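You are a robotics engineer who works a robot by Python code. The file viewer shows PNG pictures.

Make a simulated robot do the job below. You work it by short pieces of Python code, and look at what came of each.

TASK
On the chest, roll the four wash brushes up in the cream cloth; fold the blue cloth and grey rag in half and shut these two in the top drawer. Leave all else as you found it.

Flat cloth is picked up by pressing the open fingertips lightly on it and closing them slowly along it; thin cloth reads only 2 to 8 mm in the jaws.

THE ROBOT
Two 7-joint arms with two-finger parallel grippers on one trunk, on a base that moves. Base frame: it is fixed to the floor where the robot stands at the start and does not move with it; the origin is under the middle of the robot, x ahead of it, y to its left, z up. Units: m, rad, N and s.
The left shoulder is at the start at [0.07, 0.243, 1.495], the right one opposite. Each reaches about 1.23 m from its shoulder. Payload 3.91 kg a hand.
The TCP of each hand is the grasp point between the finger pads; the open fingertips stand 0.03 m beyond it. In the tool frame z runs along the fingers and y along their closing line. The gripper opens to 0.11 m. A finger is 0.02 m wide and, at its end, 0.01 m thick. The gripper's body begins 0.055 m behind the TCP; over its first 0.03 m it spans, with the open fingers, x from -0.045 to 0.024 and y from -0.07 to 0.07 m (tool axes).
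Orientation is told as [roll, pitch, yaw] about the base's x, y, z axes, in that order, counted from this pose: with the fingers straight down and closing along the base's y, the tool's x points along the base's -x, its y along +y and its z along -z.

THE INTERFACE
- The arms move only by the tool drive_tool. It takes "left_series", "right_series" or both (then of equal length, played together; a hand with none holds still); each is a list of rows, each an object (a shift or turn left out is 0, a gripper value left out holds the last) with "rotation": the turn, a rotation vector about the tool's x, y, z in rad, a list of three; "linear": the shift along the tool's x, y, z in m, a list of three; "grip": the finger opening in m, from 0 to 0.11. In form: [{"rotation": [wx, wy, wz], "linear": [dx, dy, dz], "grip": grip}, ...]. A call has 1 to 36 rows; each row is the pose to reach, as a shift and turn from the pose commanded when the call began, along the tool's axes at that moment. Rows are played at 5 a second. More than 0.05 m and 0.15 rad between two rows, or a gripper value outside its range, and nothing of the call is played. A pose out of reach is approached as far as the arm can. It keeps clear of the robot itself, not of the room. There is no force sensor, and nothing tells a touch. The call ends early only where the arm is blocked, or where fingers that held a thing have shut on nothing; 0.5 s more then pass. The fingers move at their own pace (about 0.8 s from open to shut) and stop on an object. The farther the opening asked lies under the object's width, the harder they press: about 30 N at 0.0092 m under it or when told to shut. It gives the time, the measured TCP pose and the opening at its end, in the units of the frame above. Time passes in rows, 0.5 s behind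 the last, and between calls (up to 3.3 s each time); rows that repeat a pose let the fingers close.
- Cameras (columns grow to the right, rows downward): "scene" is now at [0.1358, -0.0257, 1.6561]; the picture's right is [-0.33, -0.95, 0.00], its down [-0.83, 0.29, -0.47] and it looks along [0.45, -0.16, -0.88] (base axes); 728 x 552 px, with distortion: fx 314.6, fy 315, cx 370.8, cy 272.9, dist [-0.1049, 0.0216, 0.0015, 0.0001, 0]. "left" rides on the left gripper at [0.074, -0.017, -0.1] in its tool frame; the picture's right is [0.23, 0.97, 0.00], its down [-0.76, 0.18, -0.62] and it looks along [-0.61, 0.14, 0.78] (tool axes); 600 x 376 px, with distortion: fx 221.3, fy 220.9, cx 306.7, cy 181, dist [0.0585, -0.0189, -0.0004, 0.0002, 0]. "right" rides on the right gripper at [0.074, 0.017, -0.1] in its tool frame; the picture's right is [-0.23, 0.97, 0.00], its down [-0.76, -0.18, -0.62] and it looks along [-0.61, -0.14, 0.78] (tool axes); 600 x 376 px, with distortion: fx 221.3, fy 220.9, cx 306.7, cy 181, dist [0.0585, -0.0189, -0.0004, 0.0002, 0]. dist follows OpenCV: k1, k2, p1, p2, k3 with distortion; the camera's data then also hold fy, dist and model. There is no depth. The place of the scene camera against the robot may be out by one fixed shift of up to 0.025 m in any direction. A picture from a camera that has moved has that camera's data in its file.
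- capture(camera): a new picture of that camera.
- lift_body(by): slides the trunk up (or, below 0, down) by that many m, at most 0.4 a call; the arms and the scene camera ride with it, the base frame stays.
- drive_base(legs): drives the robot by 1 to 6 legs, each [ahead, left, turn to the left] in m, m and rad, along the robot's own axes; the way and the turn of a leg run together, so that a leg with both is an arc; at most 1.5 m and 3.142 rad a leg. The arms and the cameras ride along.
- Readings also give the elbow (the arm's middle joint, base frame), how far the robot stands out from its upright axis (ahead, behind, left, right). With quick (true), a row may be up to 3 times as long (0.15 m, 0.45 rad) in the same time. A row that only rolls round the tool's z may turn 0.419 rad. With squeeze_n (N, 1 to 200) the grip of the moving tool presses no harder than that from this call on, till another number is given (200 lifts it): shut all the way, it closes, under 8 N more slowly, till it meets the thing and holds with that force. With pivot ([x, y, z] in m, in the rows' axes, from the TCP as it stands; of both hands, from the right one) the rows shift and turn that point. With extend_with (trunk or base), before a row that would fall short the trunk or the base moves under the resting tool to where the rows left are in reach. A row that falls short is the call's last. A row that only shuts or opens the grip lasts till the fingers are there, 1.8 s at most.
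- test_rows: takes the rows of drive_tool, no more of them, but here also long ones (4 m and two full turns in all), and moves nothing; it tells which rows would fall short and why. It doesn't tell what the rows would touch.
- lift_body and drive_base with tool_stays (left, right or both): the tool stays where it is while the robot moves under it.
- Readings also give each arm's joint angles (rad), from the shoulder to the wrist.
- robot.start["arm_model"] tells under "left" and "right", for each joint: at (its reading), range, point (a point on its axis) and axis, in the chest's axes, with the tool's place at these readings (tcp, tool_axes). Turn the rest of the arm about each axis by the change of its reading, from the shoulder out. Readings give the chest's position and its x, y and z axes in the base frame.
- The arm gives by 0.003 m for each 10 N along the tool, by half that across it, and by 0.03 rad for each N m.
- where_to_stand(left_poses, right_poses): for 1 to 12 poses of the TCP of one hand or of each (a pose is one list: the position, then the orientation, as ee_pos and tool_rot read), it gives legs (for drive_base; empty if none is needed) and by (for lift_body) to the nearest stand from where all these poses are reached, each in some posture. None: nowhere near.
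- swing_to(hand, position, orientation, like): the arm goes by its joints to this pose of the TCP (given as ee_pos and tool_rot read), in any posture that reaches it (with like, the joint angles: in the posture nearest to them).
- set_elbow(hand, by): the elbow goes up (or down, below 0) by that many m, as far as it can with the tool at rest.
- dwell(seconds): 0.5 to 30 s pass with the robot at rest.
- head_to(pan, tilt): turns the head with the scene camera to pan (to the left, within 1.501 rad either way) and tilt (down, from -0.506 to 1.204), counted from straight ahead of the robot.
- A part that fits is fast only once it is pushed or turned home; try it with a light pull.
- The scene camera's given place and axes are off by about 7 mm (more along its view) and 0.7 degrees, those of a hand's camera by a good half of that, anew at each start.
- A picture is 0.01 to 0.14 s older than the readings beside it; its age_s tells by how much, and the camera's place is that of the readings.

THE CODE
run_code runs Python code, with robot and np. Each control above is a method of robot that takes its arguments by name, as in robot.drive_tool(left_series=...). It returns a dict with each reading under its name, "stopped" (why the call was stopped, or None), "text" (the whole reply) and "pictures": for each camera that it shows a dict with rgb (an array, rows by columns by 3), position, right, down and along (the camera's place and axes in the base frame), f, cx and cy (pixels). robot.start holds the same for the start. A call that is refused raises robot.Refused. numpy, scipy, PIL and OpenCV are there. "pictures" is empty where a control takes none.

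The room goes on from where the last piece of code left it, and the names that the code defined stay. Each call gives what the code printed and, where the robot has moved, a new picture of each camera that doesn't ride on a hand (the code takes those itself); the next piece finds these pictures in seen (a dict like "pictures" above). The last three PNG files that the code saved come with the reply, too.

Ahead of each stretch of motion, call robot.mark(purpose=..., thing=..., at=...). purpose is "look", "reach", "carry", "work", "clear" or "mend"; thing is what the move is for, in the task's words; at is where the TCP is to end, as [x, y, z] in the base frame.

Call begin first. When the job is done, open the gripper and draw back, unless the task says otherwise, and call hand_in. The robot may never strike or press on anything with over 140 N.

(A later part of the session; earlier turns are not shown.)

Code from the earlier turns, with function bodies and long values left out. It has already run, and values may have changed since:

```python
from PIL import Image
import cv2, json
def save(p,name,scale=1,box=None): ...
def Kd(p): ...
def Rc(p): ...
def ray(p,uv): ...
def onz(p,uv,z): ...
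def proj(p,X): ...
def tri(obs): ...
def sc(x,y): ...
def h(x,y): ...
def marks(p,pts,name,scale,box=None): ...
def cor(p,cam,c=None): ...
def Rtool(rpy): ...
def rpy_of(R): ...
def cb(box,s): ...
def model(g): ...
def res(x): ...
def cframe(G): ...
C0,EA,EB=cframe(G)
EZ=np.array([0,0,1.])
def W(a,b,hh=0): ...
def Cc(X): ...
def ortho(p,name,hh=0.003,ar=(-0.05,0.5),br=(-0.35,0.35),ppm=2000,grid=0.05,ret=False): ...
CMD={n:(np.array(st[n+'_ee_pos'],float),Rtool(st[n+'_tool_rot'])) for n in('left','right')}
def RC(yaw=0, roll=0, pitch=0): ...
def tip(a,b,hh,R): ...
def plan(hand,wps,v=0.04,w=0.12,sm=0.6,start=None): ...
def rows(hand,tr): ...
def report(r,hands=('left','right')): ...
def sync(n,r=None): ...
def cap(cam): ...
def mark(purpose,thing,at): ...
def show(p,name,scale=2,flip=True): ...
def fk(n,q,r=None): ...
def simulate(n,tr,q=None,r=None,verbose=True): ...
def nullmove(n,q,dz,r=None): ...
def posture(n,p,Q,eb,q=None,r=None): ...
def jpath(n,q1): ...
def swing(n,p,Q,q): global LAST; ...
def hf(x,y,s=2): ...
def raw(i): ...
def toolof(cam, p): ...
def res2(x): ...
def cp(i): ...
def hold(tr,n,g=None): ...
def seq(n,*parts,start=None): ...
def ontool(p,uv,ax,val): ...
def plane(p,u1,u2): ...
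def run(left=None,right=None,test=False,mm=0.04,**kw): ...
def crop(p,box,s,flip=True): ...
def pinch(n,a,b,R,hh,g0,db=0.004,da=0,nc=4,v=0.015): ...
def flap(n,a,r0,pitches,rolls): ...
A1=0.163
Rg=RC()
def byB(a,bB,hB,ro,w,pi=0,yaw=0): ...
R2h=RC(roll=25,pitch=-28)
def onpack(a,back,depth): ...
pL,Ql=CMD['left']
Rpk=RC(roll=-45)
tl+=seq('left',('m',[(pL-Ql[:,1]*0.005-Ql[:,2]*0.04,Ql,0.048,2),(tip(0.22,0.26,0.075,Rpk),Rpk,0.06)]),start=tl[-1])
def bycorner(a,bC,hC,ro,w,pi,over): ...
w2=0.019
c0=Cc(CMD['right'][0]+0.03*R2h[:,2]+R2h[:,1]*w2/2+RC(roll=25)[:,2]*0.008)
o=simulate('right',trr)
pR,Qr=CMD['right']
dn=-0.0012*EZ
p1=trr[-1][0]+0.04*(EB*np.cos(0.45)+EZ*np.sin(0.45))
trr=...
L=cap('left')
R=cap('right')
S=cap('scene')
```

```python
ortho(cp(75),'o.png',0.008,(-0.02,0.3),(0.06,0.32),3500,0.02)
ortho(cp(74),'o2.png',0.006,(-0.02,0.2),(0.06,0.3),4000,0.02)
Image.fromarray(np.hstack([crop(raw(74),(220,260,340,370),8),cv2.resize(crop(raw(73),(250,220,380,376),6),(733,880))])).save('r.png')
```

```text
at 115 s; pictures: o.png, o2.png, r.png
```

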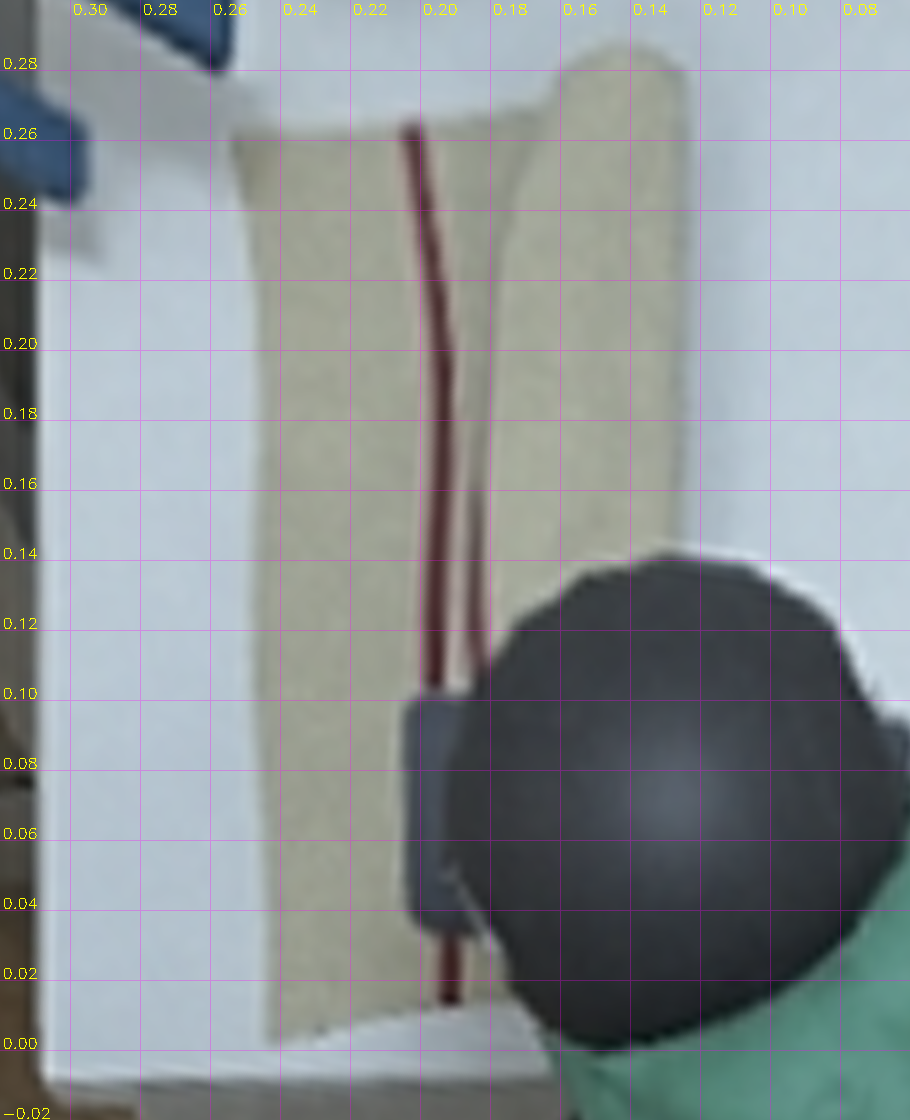

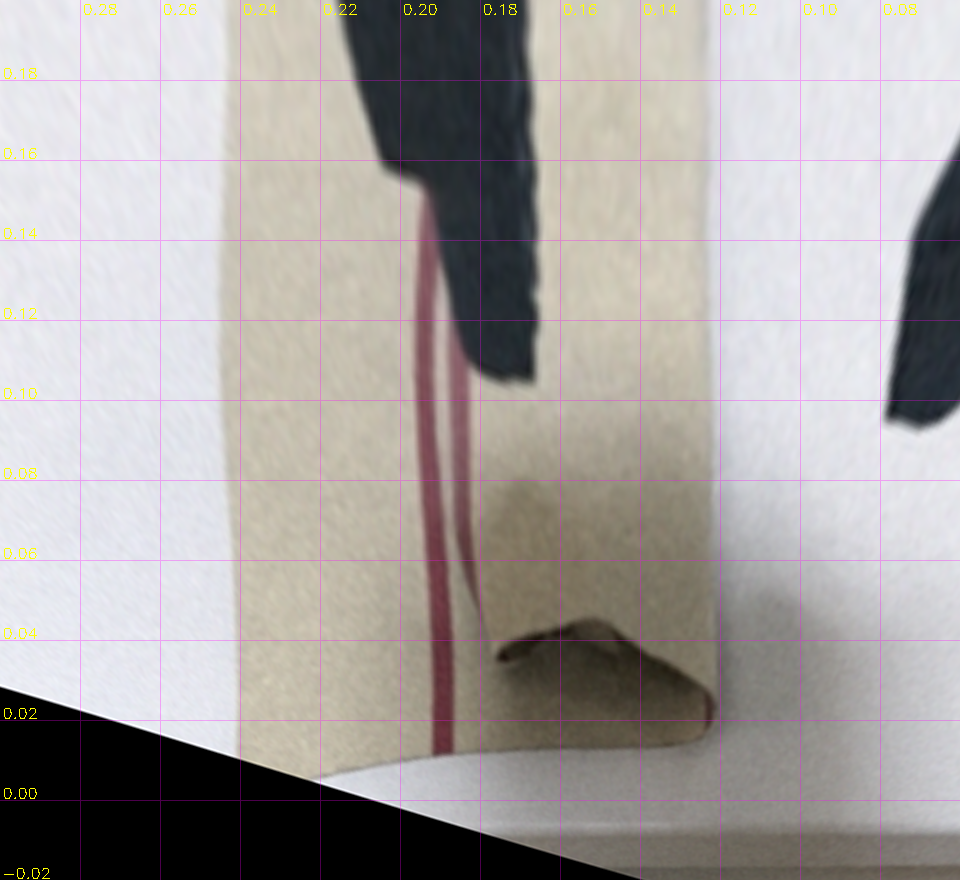

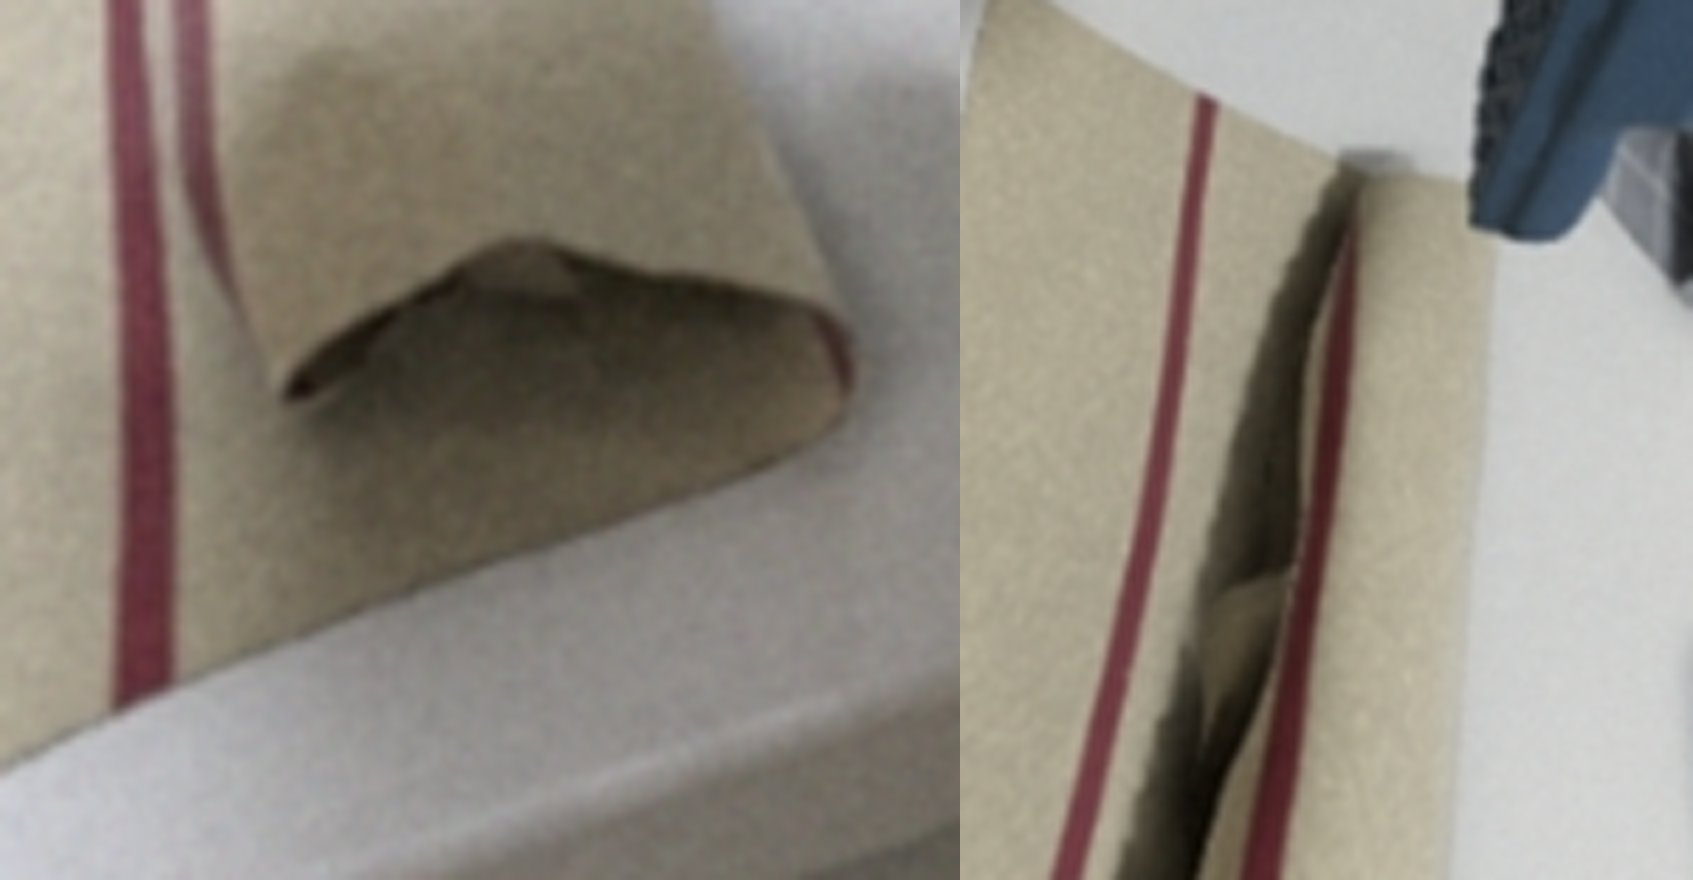

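```python
Rw=RC(roll=20,pitch=-30)
trr=seq('right',('m',[(tip(0.02,0.065,0.055,Rw),Rw,0.055)],dict(v=0.025)))
tl=seq('left',('m',[(tip(0.18,0.175,0.065,RC(roll=-12)),RC(roll=-12),0.095),(tip(A1,0.152,0.04,Rg),Rg,0.096),(tip(A1,0.152,0.0075,Rg),Rg,0.096,2.5)]))
simulate('left',tl);simulate('right',trr)
mark('reach','rolled part of the cream cloth',tl[-1][0])
r=run(left=tl,right=trr)
L=cap('left');R=cap('right');show(L,'l.png');show(R,'r.png')
```

```text
left sim end q [ 0.6   0.39 -1.17  1.75  0.7  -1.64  0.95] elbow [-0.146  0.546  0.222] min b 0.546 min h 0.222 max err 0.0001 margin [1.62 0.79 1.4  0.7  1.56 0.33 2.04]
right sim end q [-0.46  0.12 -0.33  2.3  -0.03 -1.21  0.61] elbow [-0.516 -0.245  0.14 ] min b -0.245 min h 0.118 max err 0.0001 margin [0.69 0.42 2.11 0.21 2.6  0.53 2.39]
left t 118.1 tip [0.1635 0.1519 0.0068] err mm [ 0.3 -0.2 -0.7] rot [-0.001 -0.005 -0.   ] w 0.0965 q [0.581, 0.394, -1.154, 1.766, 0.681, -1.648, 0.951] elb [-0.15  0.54  0.22]
right t 118.1 tip [0.0206 0.065  0.0548] err mm [ 0.6 -0.  -0.1] rot [-0.004  0.002 -0.001] w 0.0536 q [-0.468, 0.112, -0.337, 2.313, -0.051, -1.215, 0.609] elb [-0.52 -0.24  0.14]
left pic 76
right pic 77
at 118 s; pictures: scene, l.png, r.png
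```

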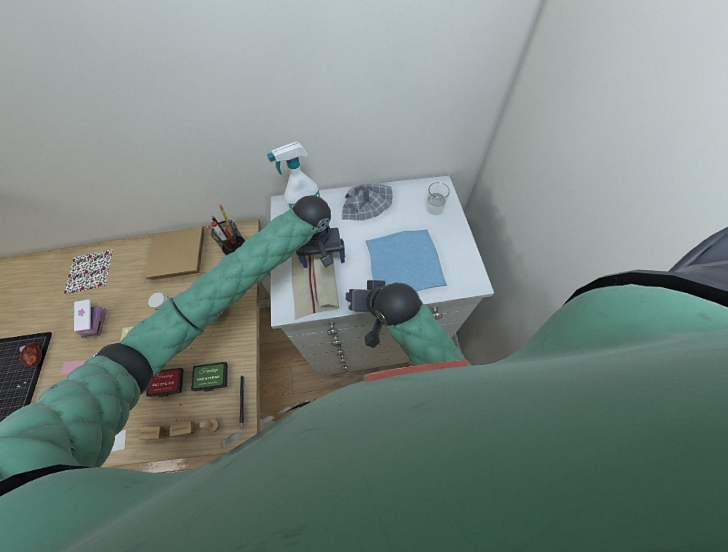

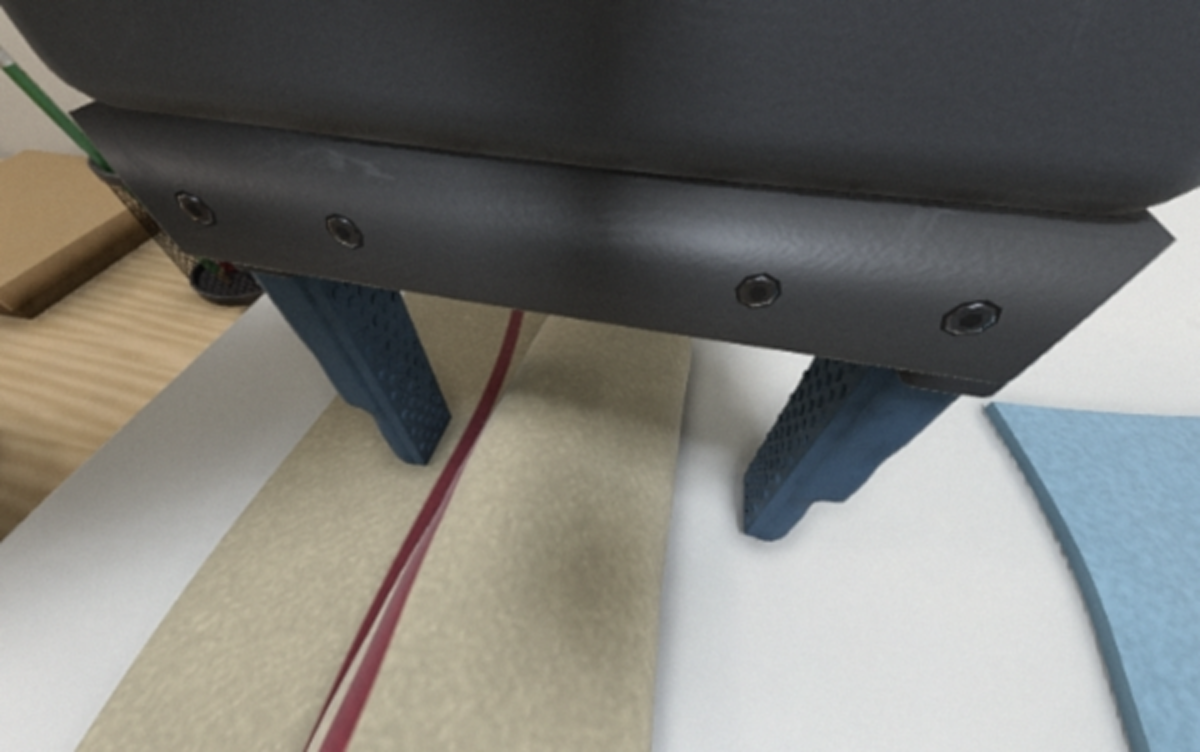

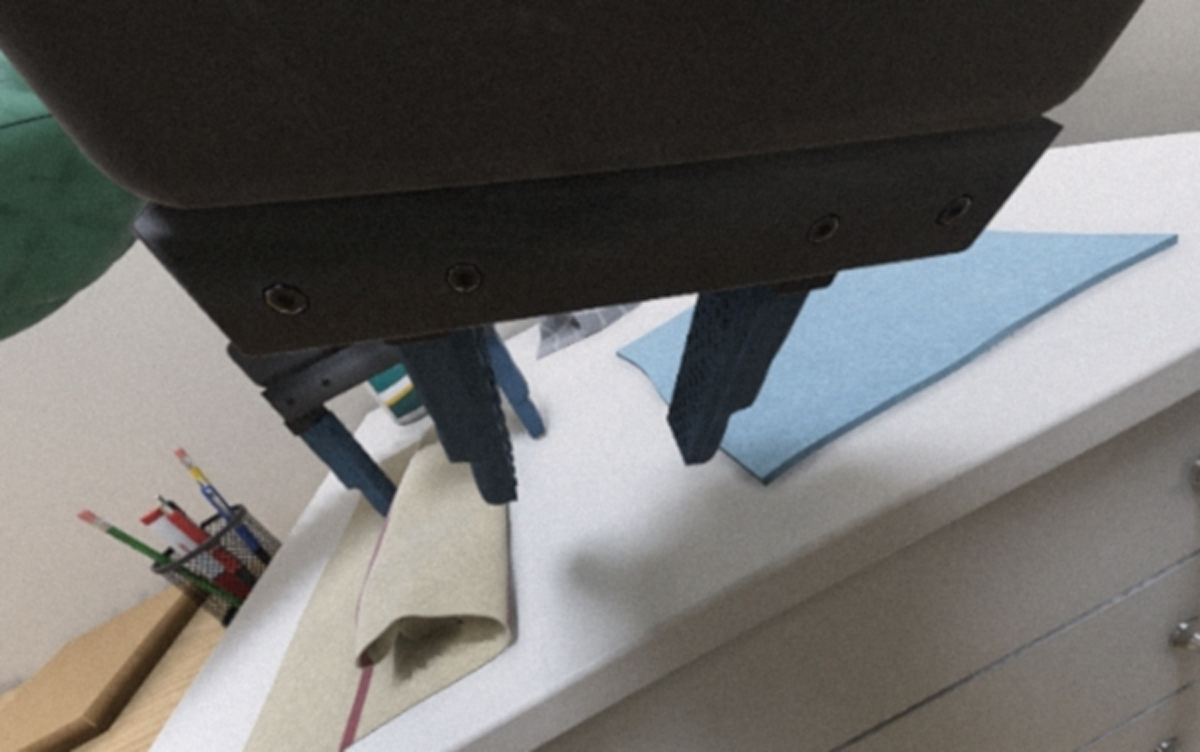

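```python
im=crop(raw(77),(160,280,280,370),10).astype(float)
im=np.clip((im/255)**0.6*255*1.1,0,255).astype(np.uint8);Image.fromarray(im).save('r.png')
for nm,u1,u2 in(('lip',(511,617),(360,662)),('top',(570,579),(410,615)),('rear',(652,608),(510,632))):
    X,e=tri([(cp(74),hf(*u1)),(cp(77),hf(*u2))]);print(nm,Cc(X),e)
```

```text
lip [0.0202 0.1713 0.0268] [array([-0.1,  0.8]), array([ 0.1, -0.9])]
top [0.0225 0.1488 0.0326] [array([-0. ,  0.1]), array([ 0. , -0.1])]
rear [0.018  0.1227 0.0096] [array([-0. , -1.5]), array([0. , 1.6])]
at 118 s; pictures: r.png
```

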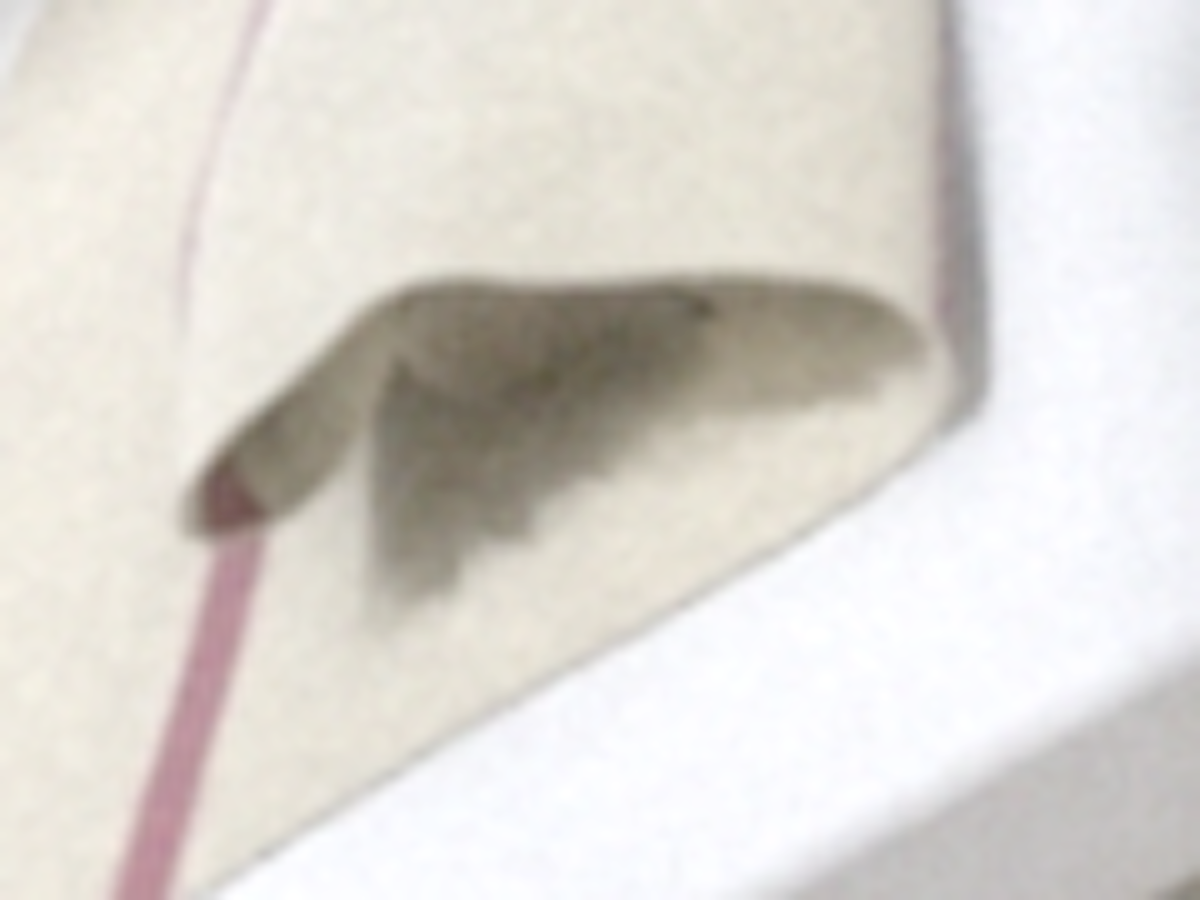

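```python
tl=[(tip(A1,b_,0.0078,Rg),Rg,g) for b_,g in((0.148,0.09),(0.142,0.082),(0.136,0.074),(0.133,0.064),(0.132,0.052),(0.131,0.035))]
mark('work','roll the cream cloth up',tl[-1][0])
r=run(left=hold(tl,1,0.0),squeeze_n=12)
L=cap('left');R=cap('right');show(L,'l.png');show(R,'r.png')
```

```text
left t 122.1 tip [0.1626 0.1282 0.008 ] err mm [-0.8 -2.6  0.2] rot [-0.003  0.003 -0.   ] w 0.0338 q [0.588, 0.361, -1.169, 1.752, 0.679, -1.655, 0.972] elb [-0.14  0.53  0.22]
left pic 78
right pic 79
at 123 s; pictures: scene, l.png, r.png
```

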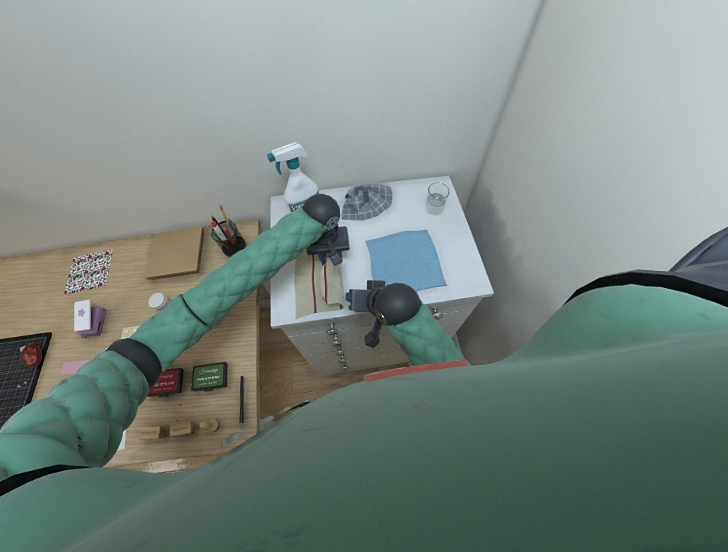

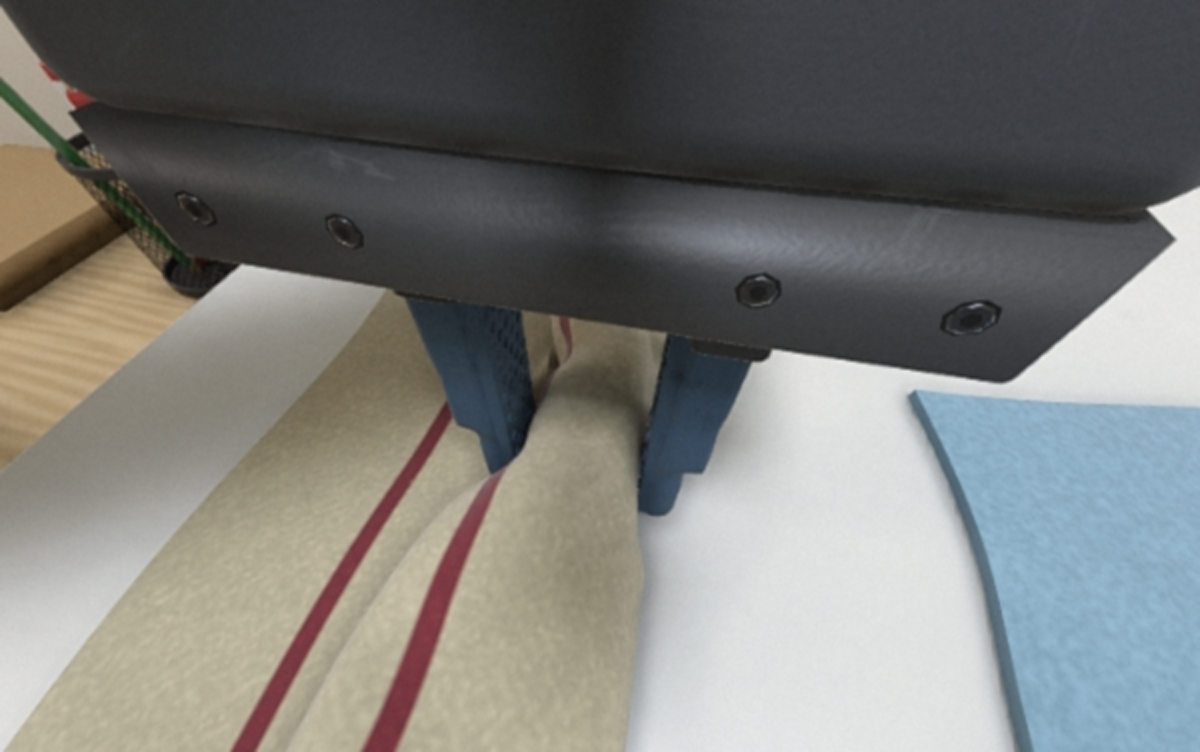

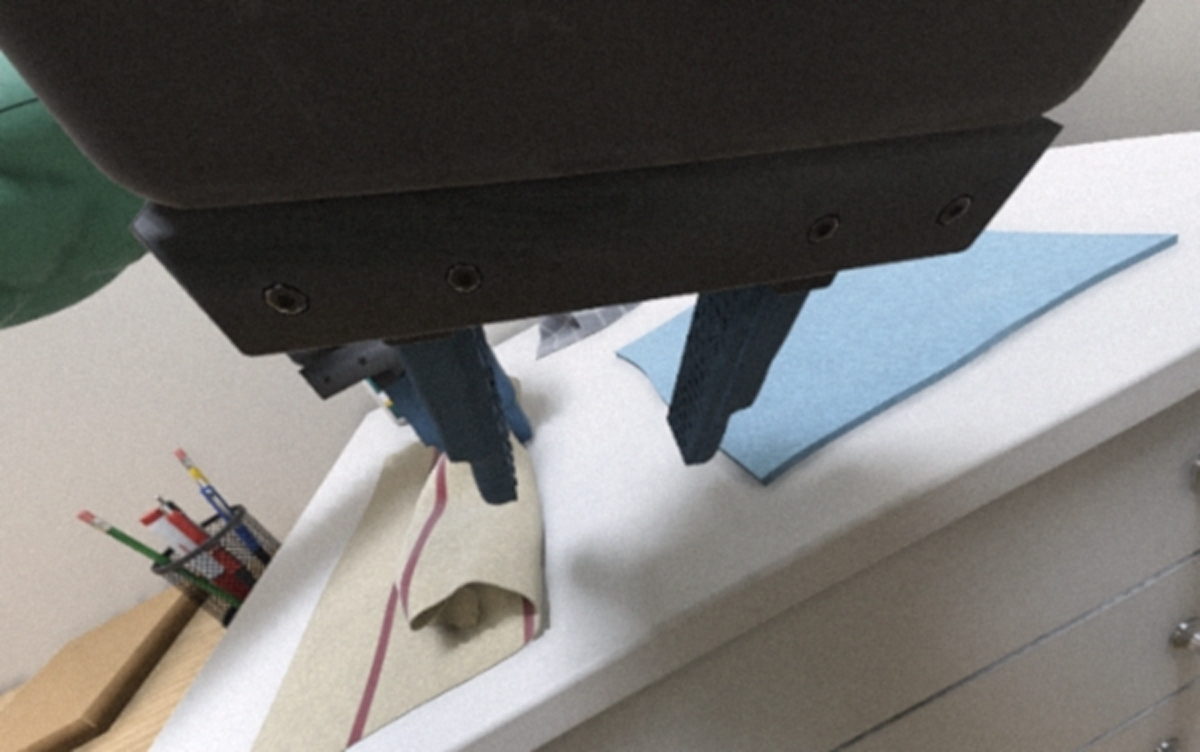

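```python
w1=0.034
c0=Cc(CMD['left'][0]+0.03*Rg[:,2]+Rg[:,1]*w1/2);print(c0)
tl=[]
for s in (0.04,0.14,0.26,0.38,0.5,0.62,0.74,0.86,0.96,1):
    ro=-65*s;p,Q=byB(A1,c0[1]+0.002*s,0.008+0.0085*np.sin(np.radians(-ro))/np.sin(np.radians(65)),ro,w1);tl.append((p,Q,0.0))
Ql=tl[-1][1];tipL=tl[-1][0]+0.03*Ql[:,2]
trr=seq('right',('h',3),('m',[(tip(0.07,0.10,0.085,R2h),R2h,0.066,3),(onpack(0.108,0.015,-0.02),R2h,0.066,3)]))
simulate('left',tl);simulate('right',trr)
mark('work','roll the cream cloth up',tl[-1][0])
r=run(left=tl,right=trr)
L=cap('left');R=cap('right');S=cap('scene');show(L,'l.png');show(R,'r.png');Image.fromarray(crop(S,(260,200,400,330),8,False)).save('s.png')
```

```text
[0.163  0.148  0.0078]
left sim end q [ 0.29  0.46 -0.74  1.62  1.63 -1.11  0.19] elbow [-0.285  0.561  0.173] min b 0.532 min h 0.173 max err 0.0 margin [1.44 0.77 1.42 0.74 1.23 0.39 2.06]
right sim end q [-0.24  0.02 -0.35  2.16  0.04 -1.3   0.62] elbow [-0.415 -0.174  0.105] min b -0.244 min h 0.105 max err 0.0 margin [0.7  0.42 2.22 0.21 2.81 0.7  2.39]
left t 126.2 tip [0.1628 0.1426 0.0313] err mm [-0.2 -0.2 -0.6] rot [-0.001 -0.004 -0.001] w 0.0337 q [0.281, 0.464, -0.738, 1.642, 1.618, -1.107, 0.201] elb [-0.29  0.56  0.17]
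right t 126.2 tip [0.1086 0.1402 0.0709] err mm [ 0.4 -0.5 -0.9] rot [-0.002 -0.002 -0.005] w 0.0655 q [-0.251, 0.017, -0.347, 2.178, 0.031, -1.293, 0.616] elb [-0.42 -0.17  0.11]
left pic 80
right pic 81
scene pic 82
at 128 s; pictures: scene, l.png, r.png, s.png
```

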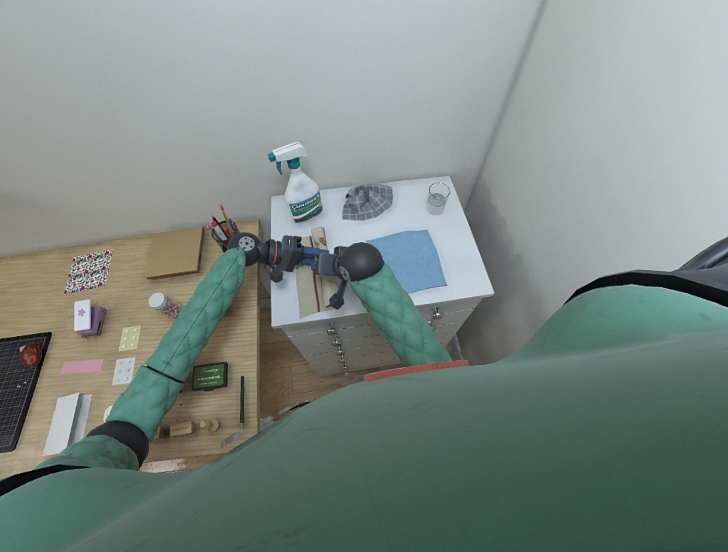

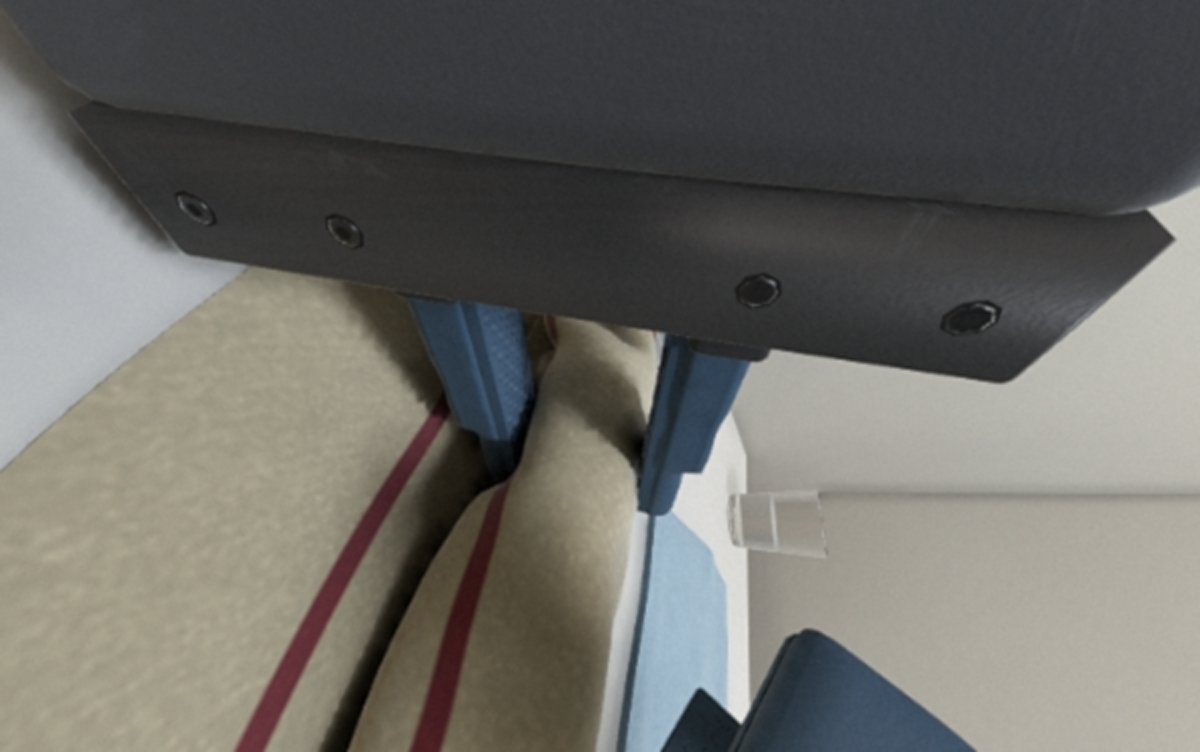

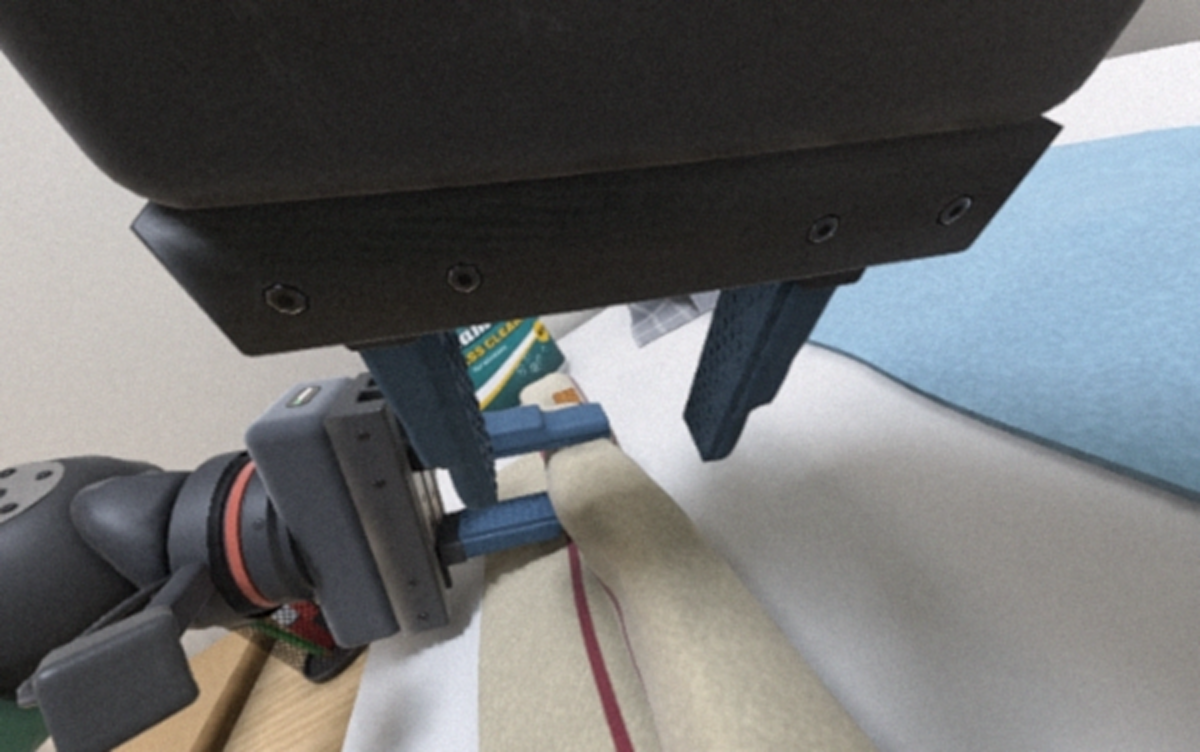

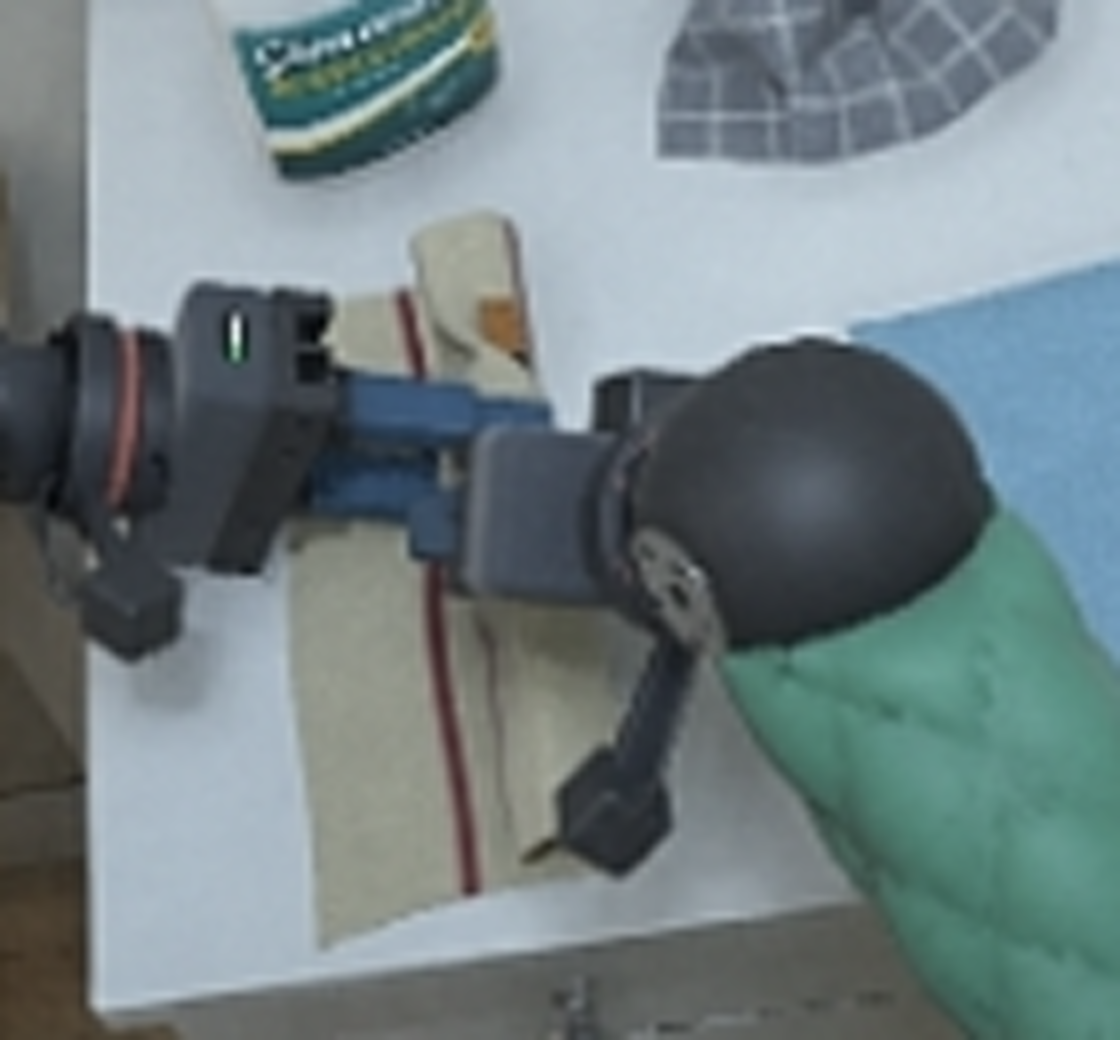

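```python
Image.fromarray(crop(raw(82),(300,220,350,315),14,False)).save('s.png')
Image.fromarray(crop(raw(81),(235,170,335,250),12)).save('r.png')
X,e=tri([(cp(82),cb((260,200),8)(498,300)),(cp(81),hf(564,390))]);print('bristle tip',Cc(X),e)
X,e=tri([(cp(82),cb((260,200),8)(480,212)),(cp(81),hf(552,373))]);print('far end',Cc(X),e)
```

```text
bristle tip [0.2274 0.1484 0.0452] [array([ 0.2, -0. ]), array([ 0.5, -0.3])]
far end [0.2704 0.1523 0.0419] [array([ 0.2, -0. ]), array([ 0.4, -0.3])]
at 128 s; pictures: s.png, r.png
```

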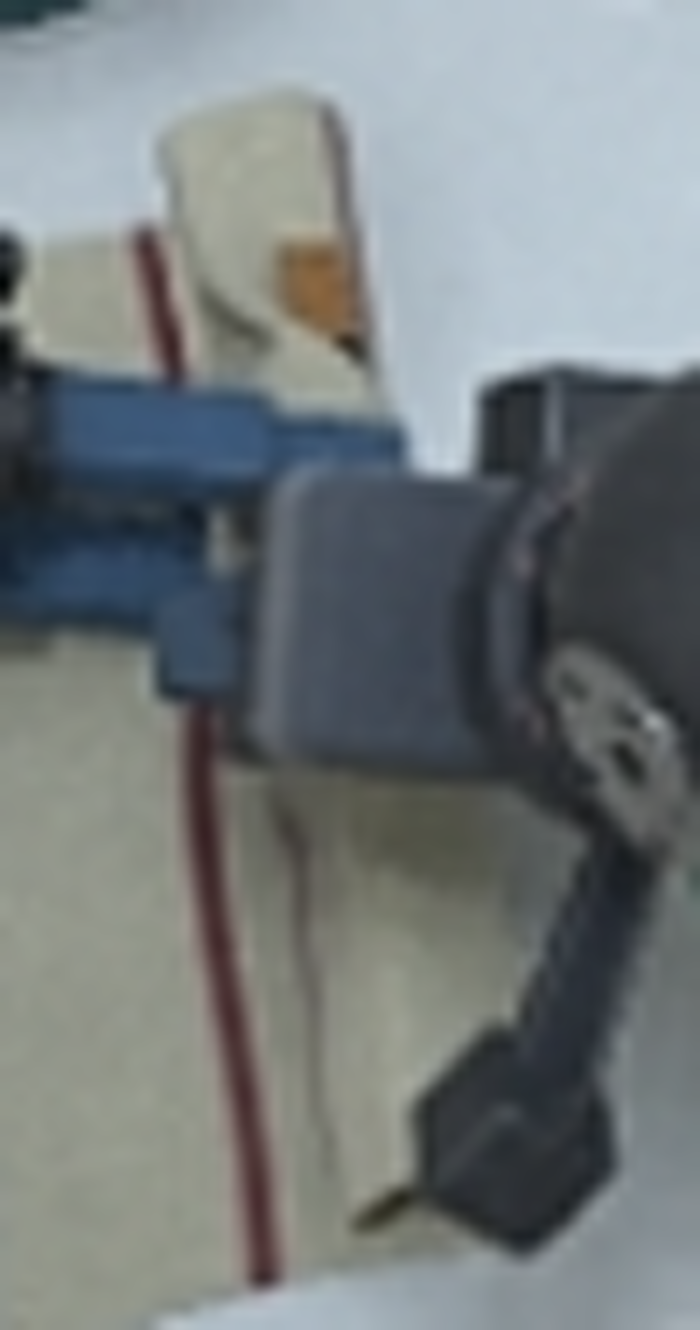

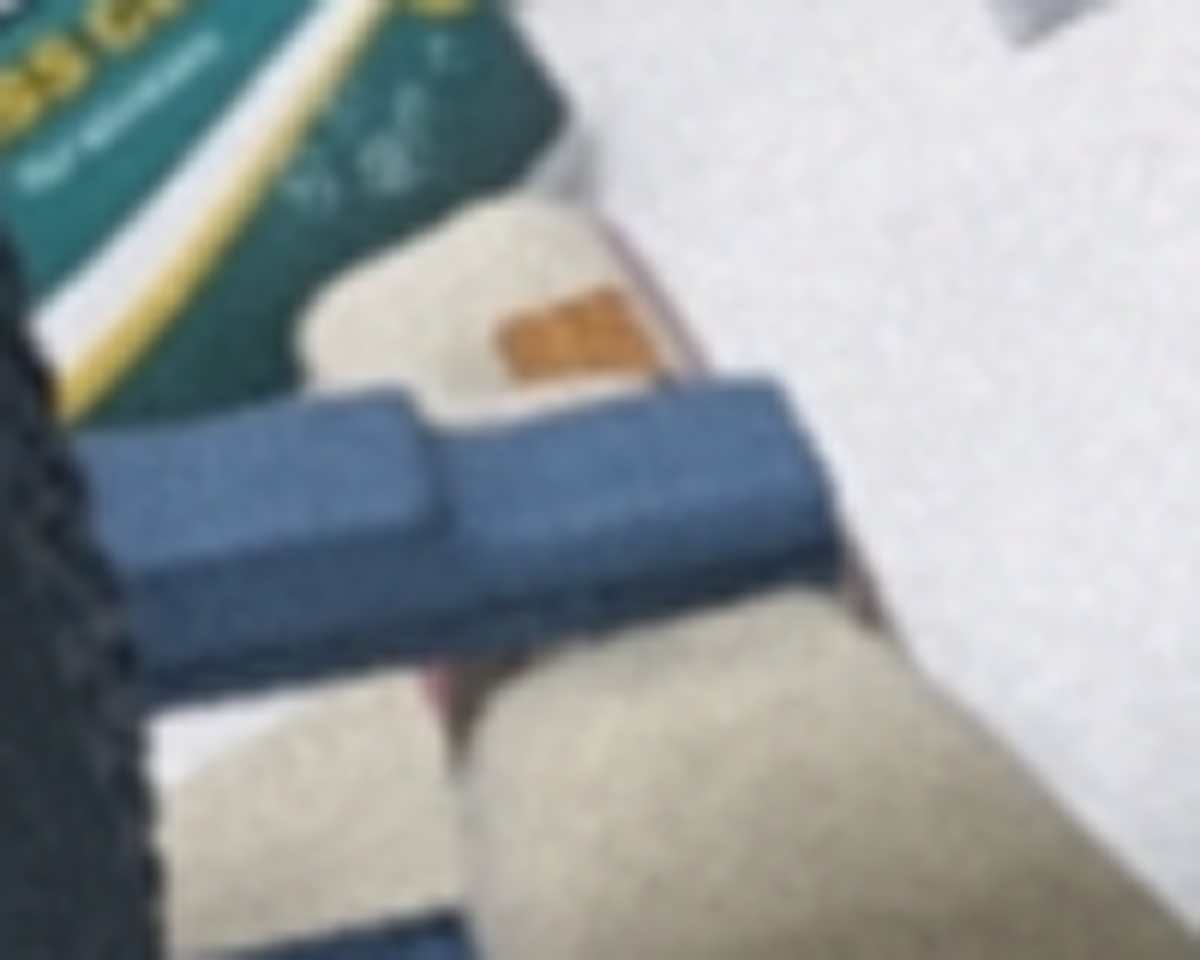

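```python
trr=seq('right',('m',[(onpack(0.114,0.011,-0.002),R2h,0.064,1.5),(onpack(0.127,0.011,0.026),R2h,0.064,3)]))
print(Cc(trr[-1][0]+0.03*R2h[:,2]))
r=run(right=trr)
L=cap('left');R=cap('right');show(L,'l.png');show(R,'r.png')
```

```text
[0.127  0.1566 0.0284]
right t 133.8 tip [0.1275 0.1558 0.0283] err mm [ 0.3 -0.7 -0.1] rot [-0.002 -0.002 -0.005] w 0.0655 q [-0.227, 0.007, -0.347, 2.07, 0.03, -1.21, 0.613] elb [-0.41 -0.17  0.1 ]
left pic 83
right pic 84
at 134 s; pictures: scene, l.png, r.png
```

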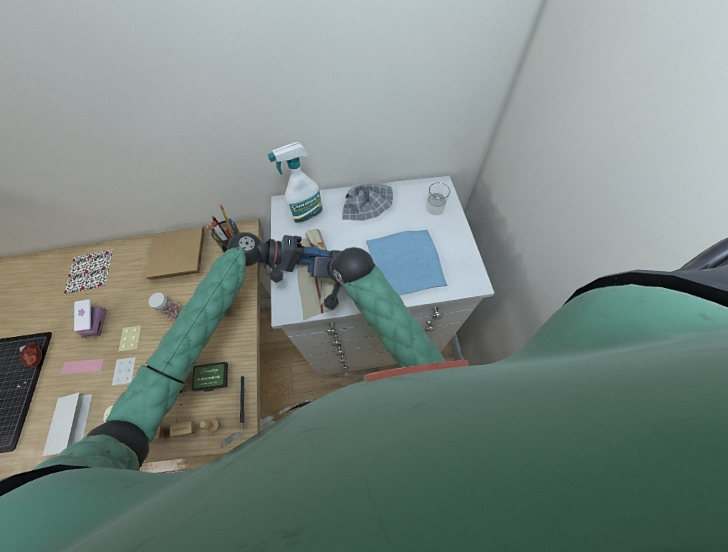

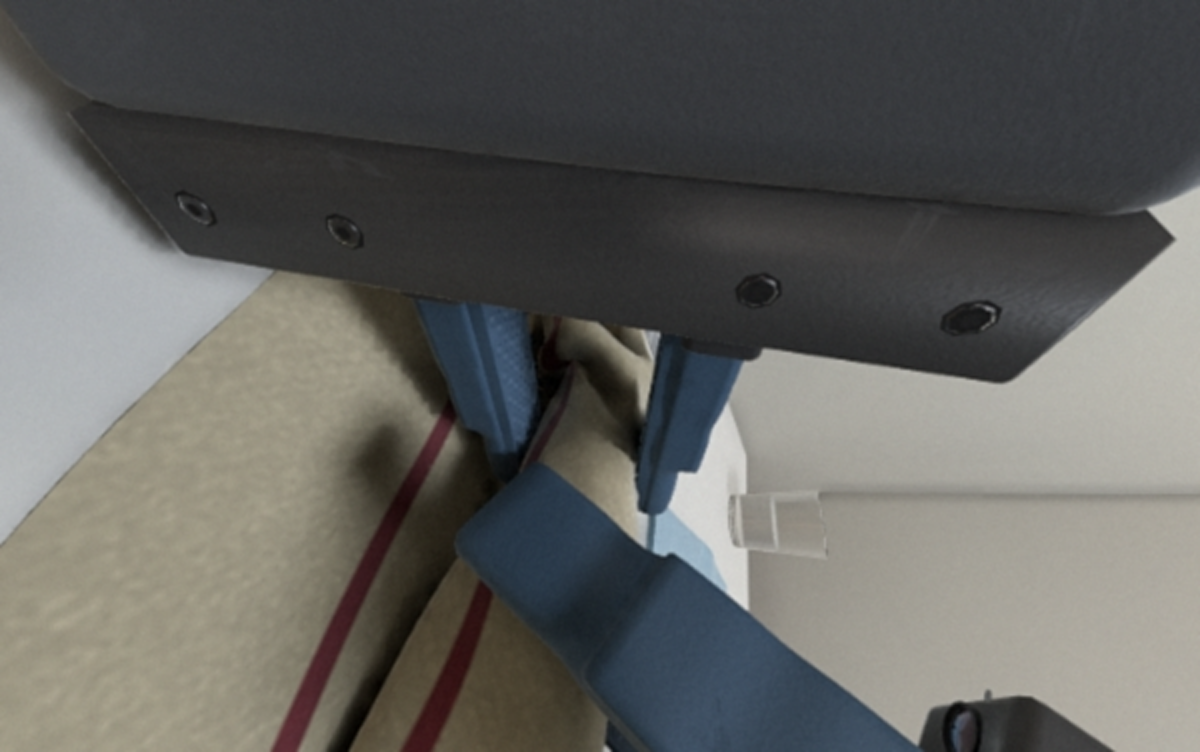

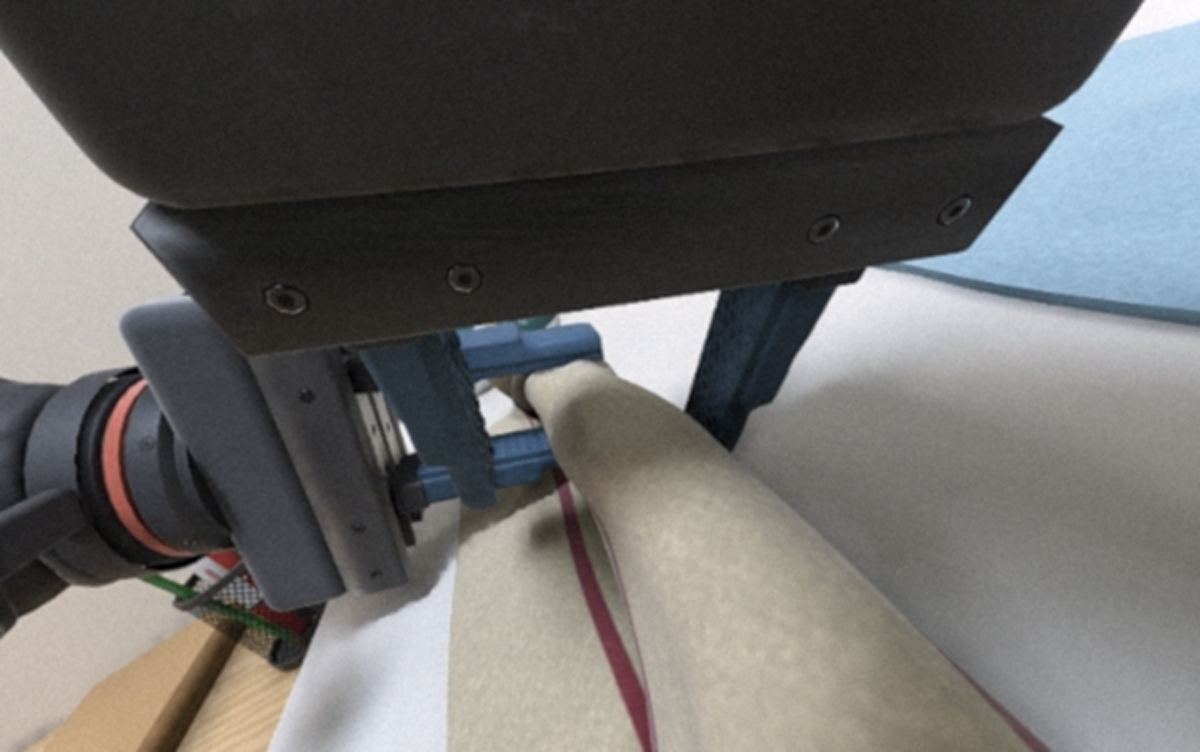

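```python
trr=[(onpack(0.127,b_,0.027),R2h,g) for b_,g in((0.007,0.052),(0.004,0.04),(0.002,0.02),(0.001,0.0))]
trr=hold(trr,1)
pL,Ql=CMD['left']
tl=[(pL,Ql,0.0)]*5+[(pL-Ql[:,1]*0.002,Ql,0.044),(pL-Ql[:,1]*0.004,Ql,0.044),(pL-Ql[:,1]*0.0045-Ql[:,2]*0.002,Ql,0.044)]
tl+=seq('left',('m',[(pL-Ql[:,1]*0.005-Ql[:,2]*0.04,Ql,0.044,2),(tip(0.22,0.26,0.075,Rpk),Rpk,0.06)]),start=tl[-1])
r=run(left=tl,right=trr,squeeze_n=10)
L=cap('left');R=cap('right');S=cap('scene');show(L,'l.png');show(R,'r.png');Image.fromarray(crop(S,(260,200,400,330),8,False)).save('s.png')
```

```text
left t 139.4 tip [0.2198 0.2598 0.0744] err mm [-0.4 -0.1 -0.6] rot [-0.002 -0.002  0.004] w 0.0601 q [0.463, 0.597, -0.777, 1.686, 1.436, -1.248, 0.414] elb [-0.23  0.64  0.24]
right t 139.4 tip [0.1272 0.1473 0.023 ] err mm [ 0.  -0.5 -0.3] rot [-0.005 -0.002  0.001] w 0.0185 q [-0.23, 0.031, -0.347, 2.07, 0.047, -1.201, 0.614] elb [-0.41 -0.18  0.1 ]
left pic 85
right pic 86
scene pic 87
at 140 s; pictures: scene, l.png, r.png, s.png
```

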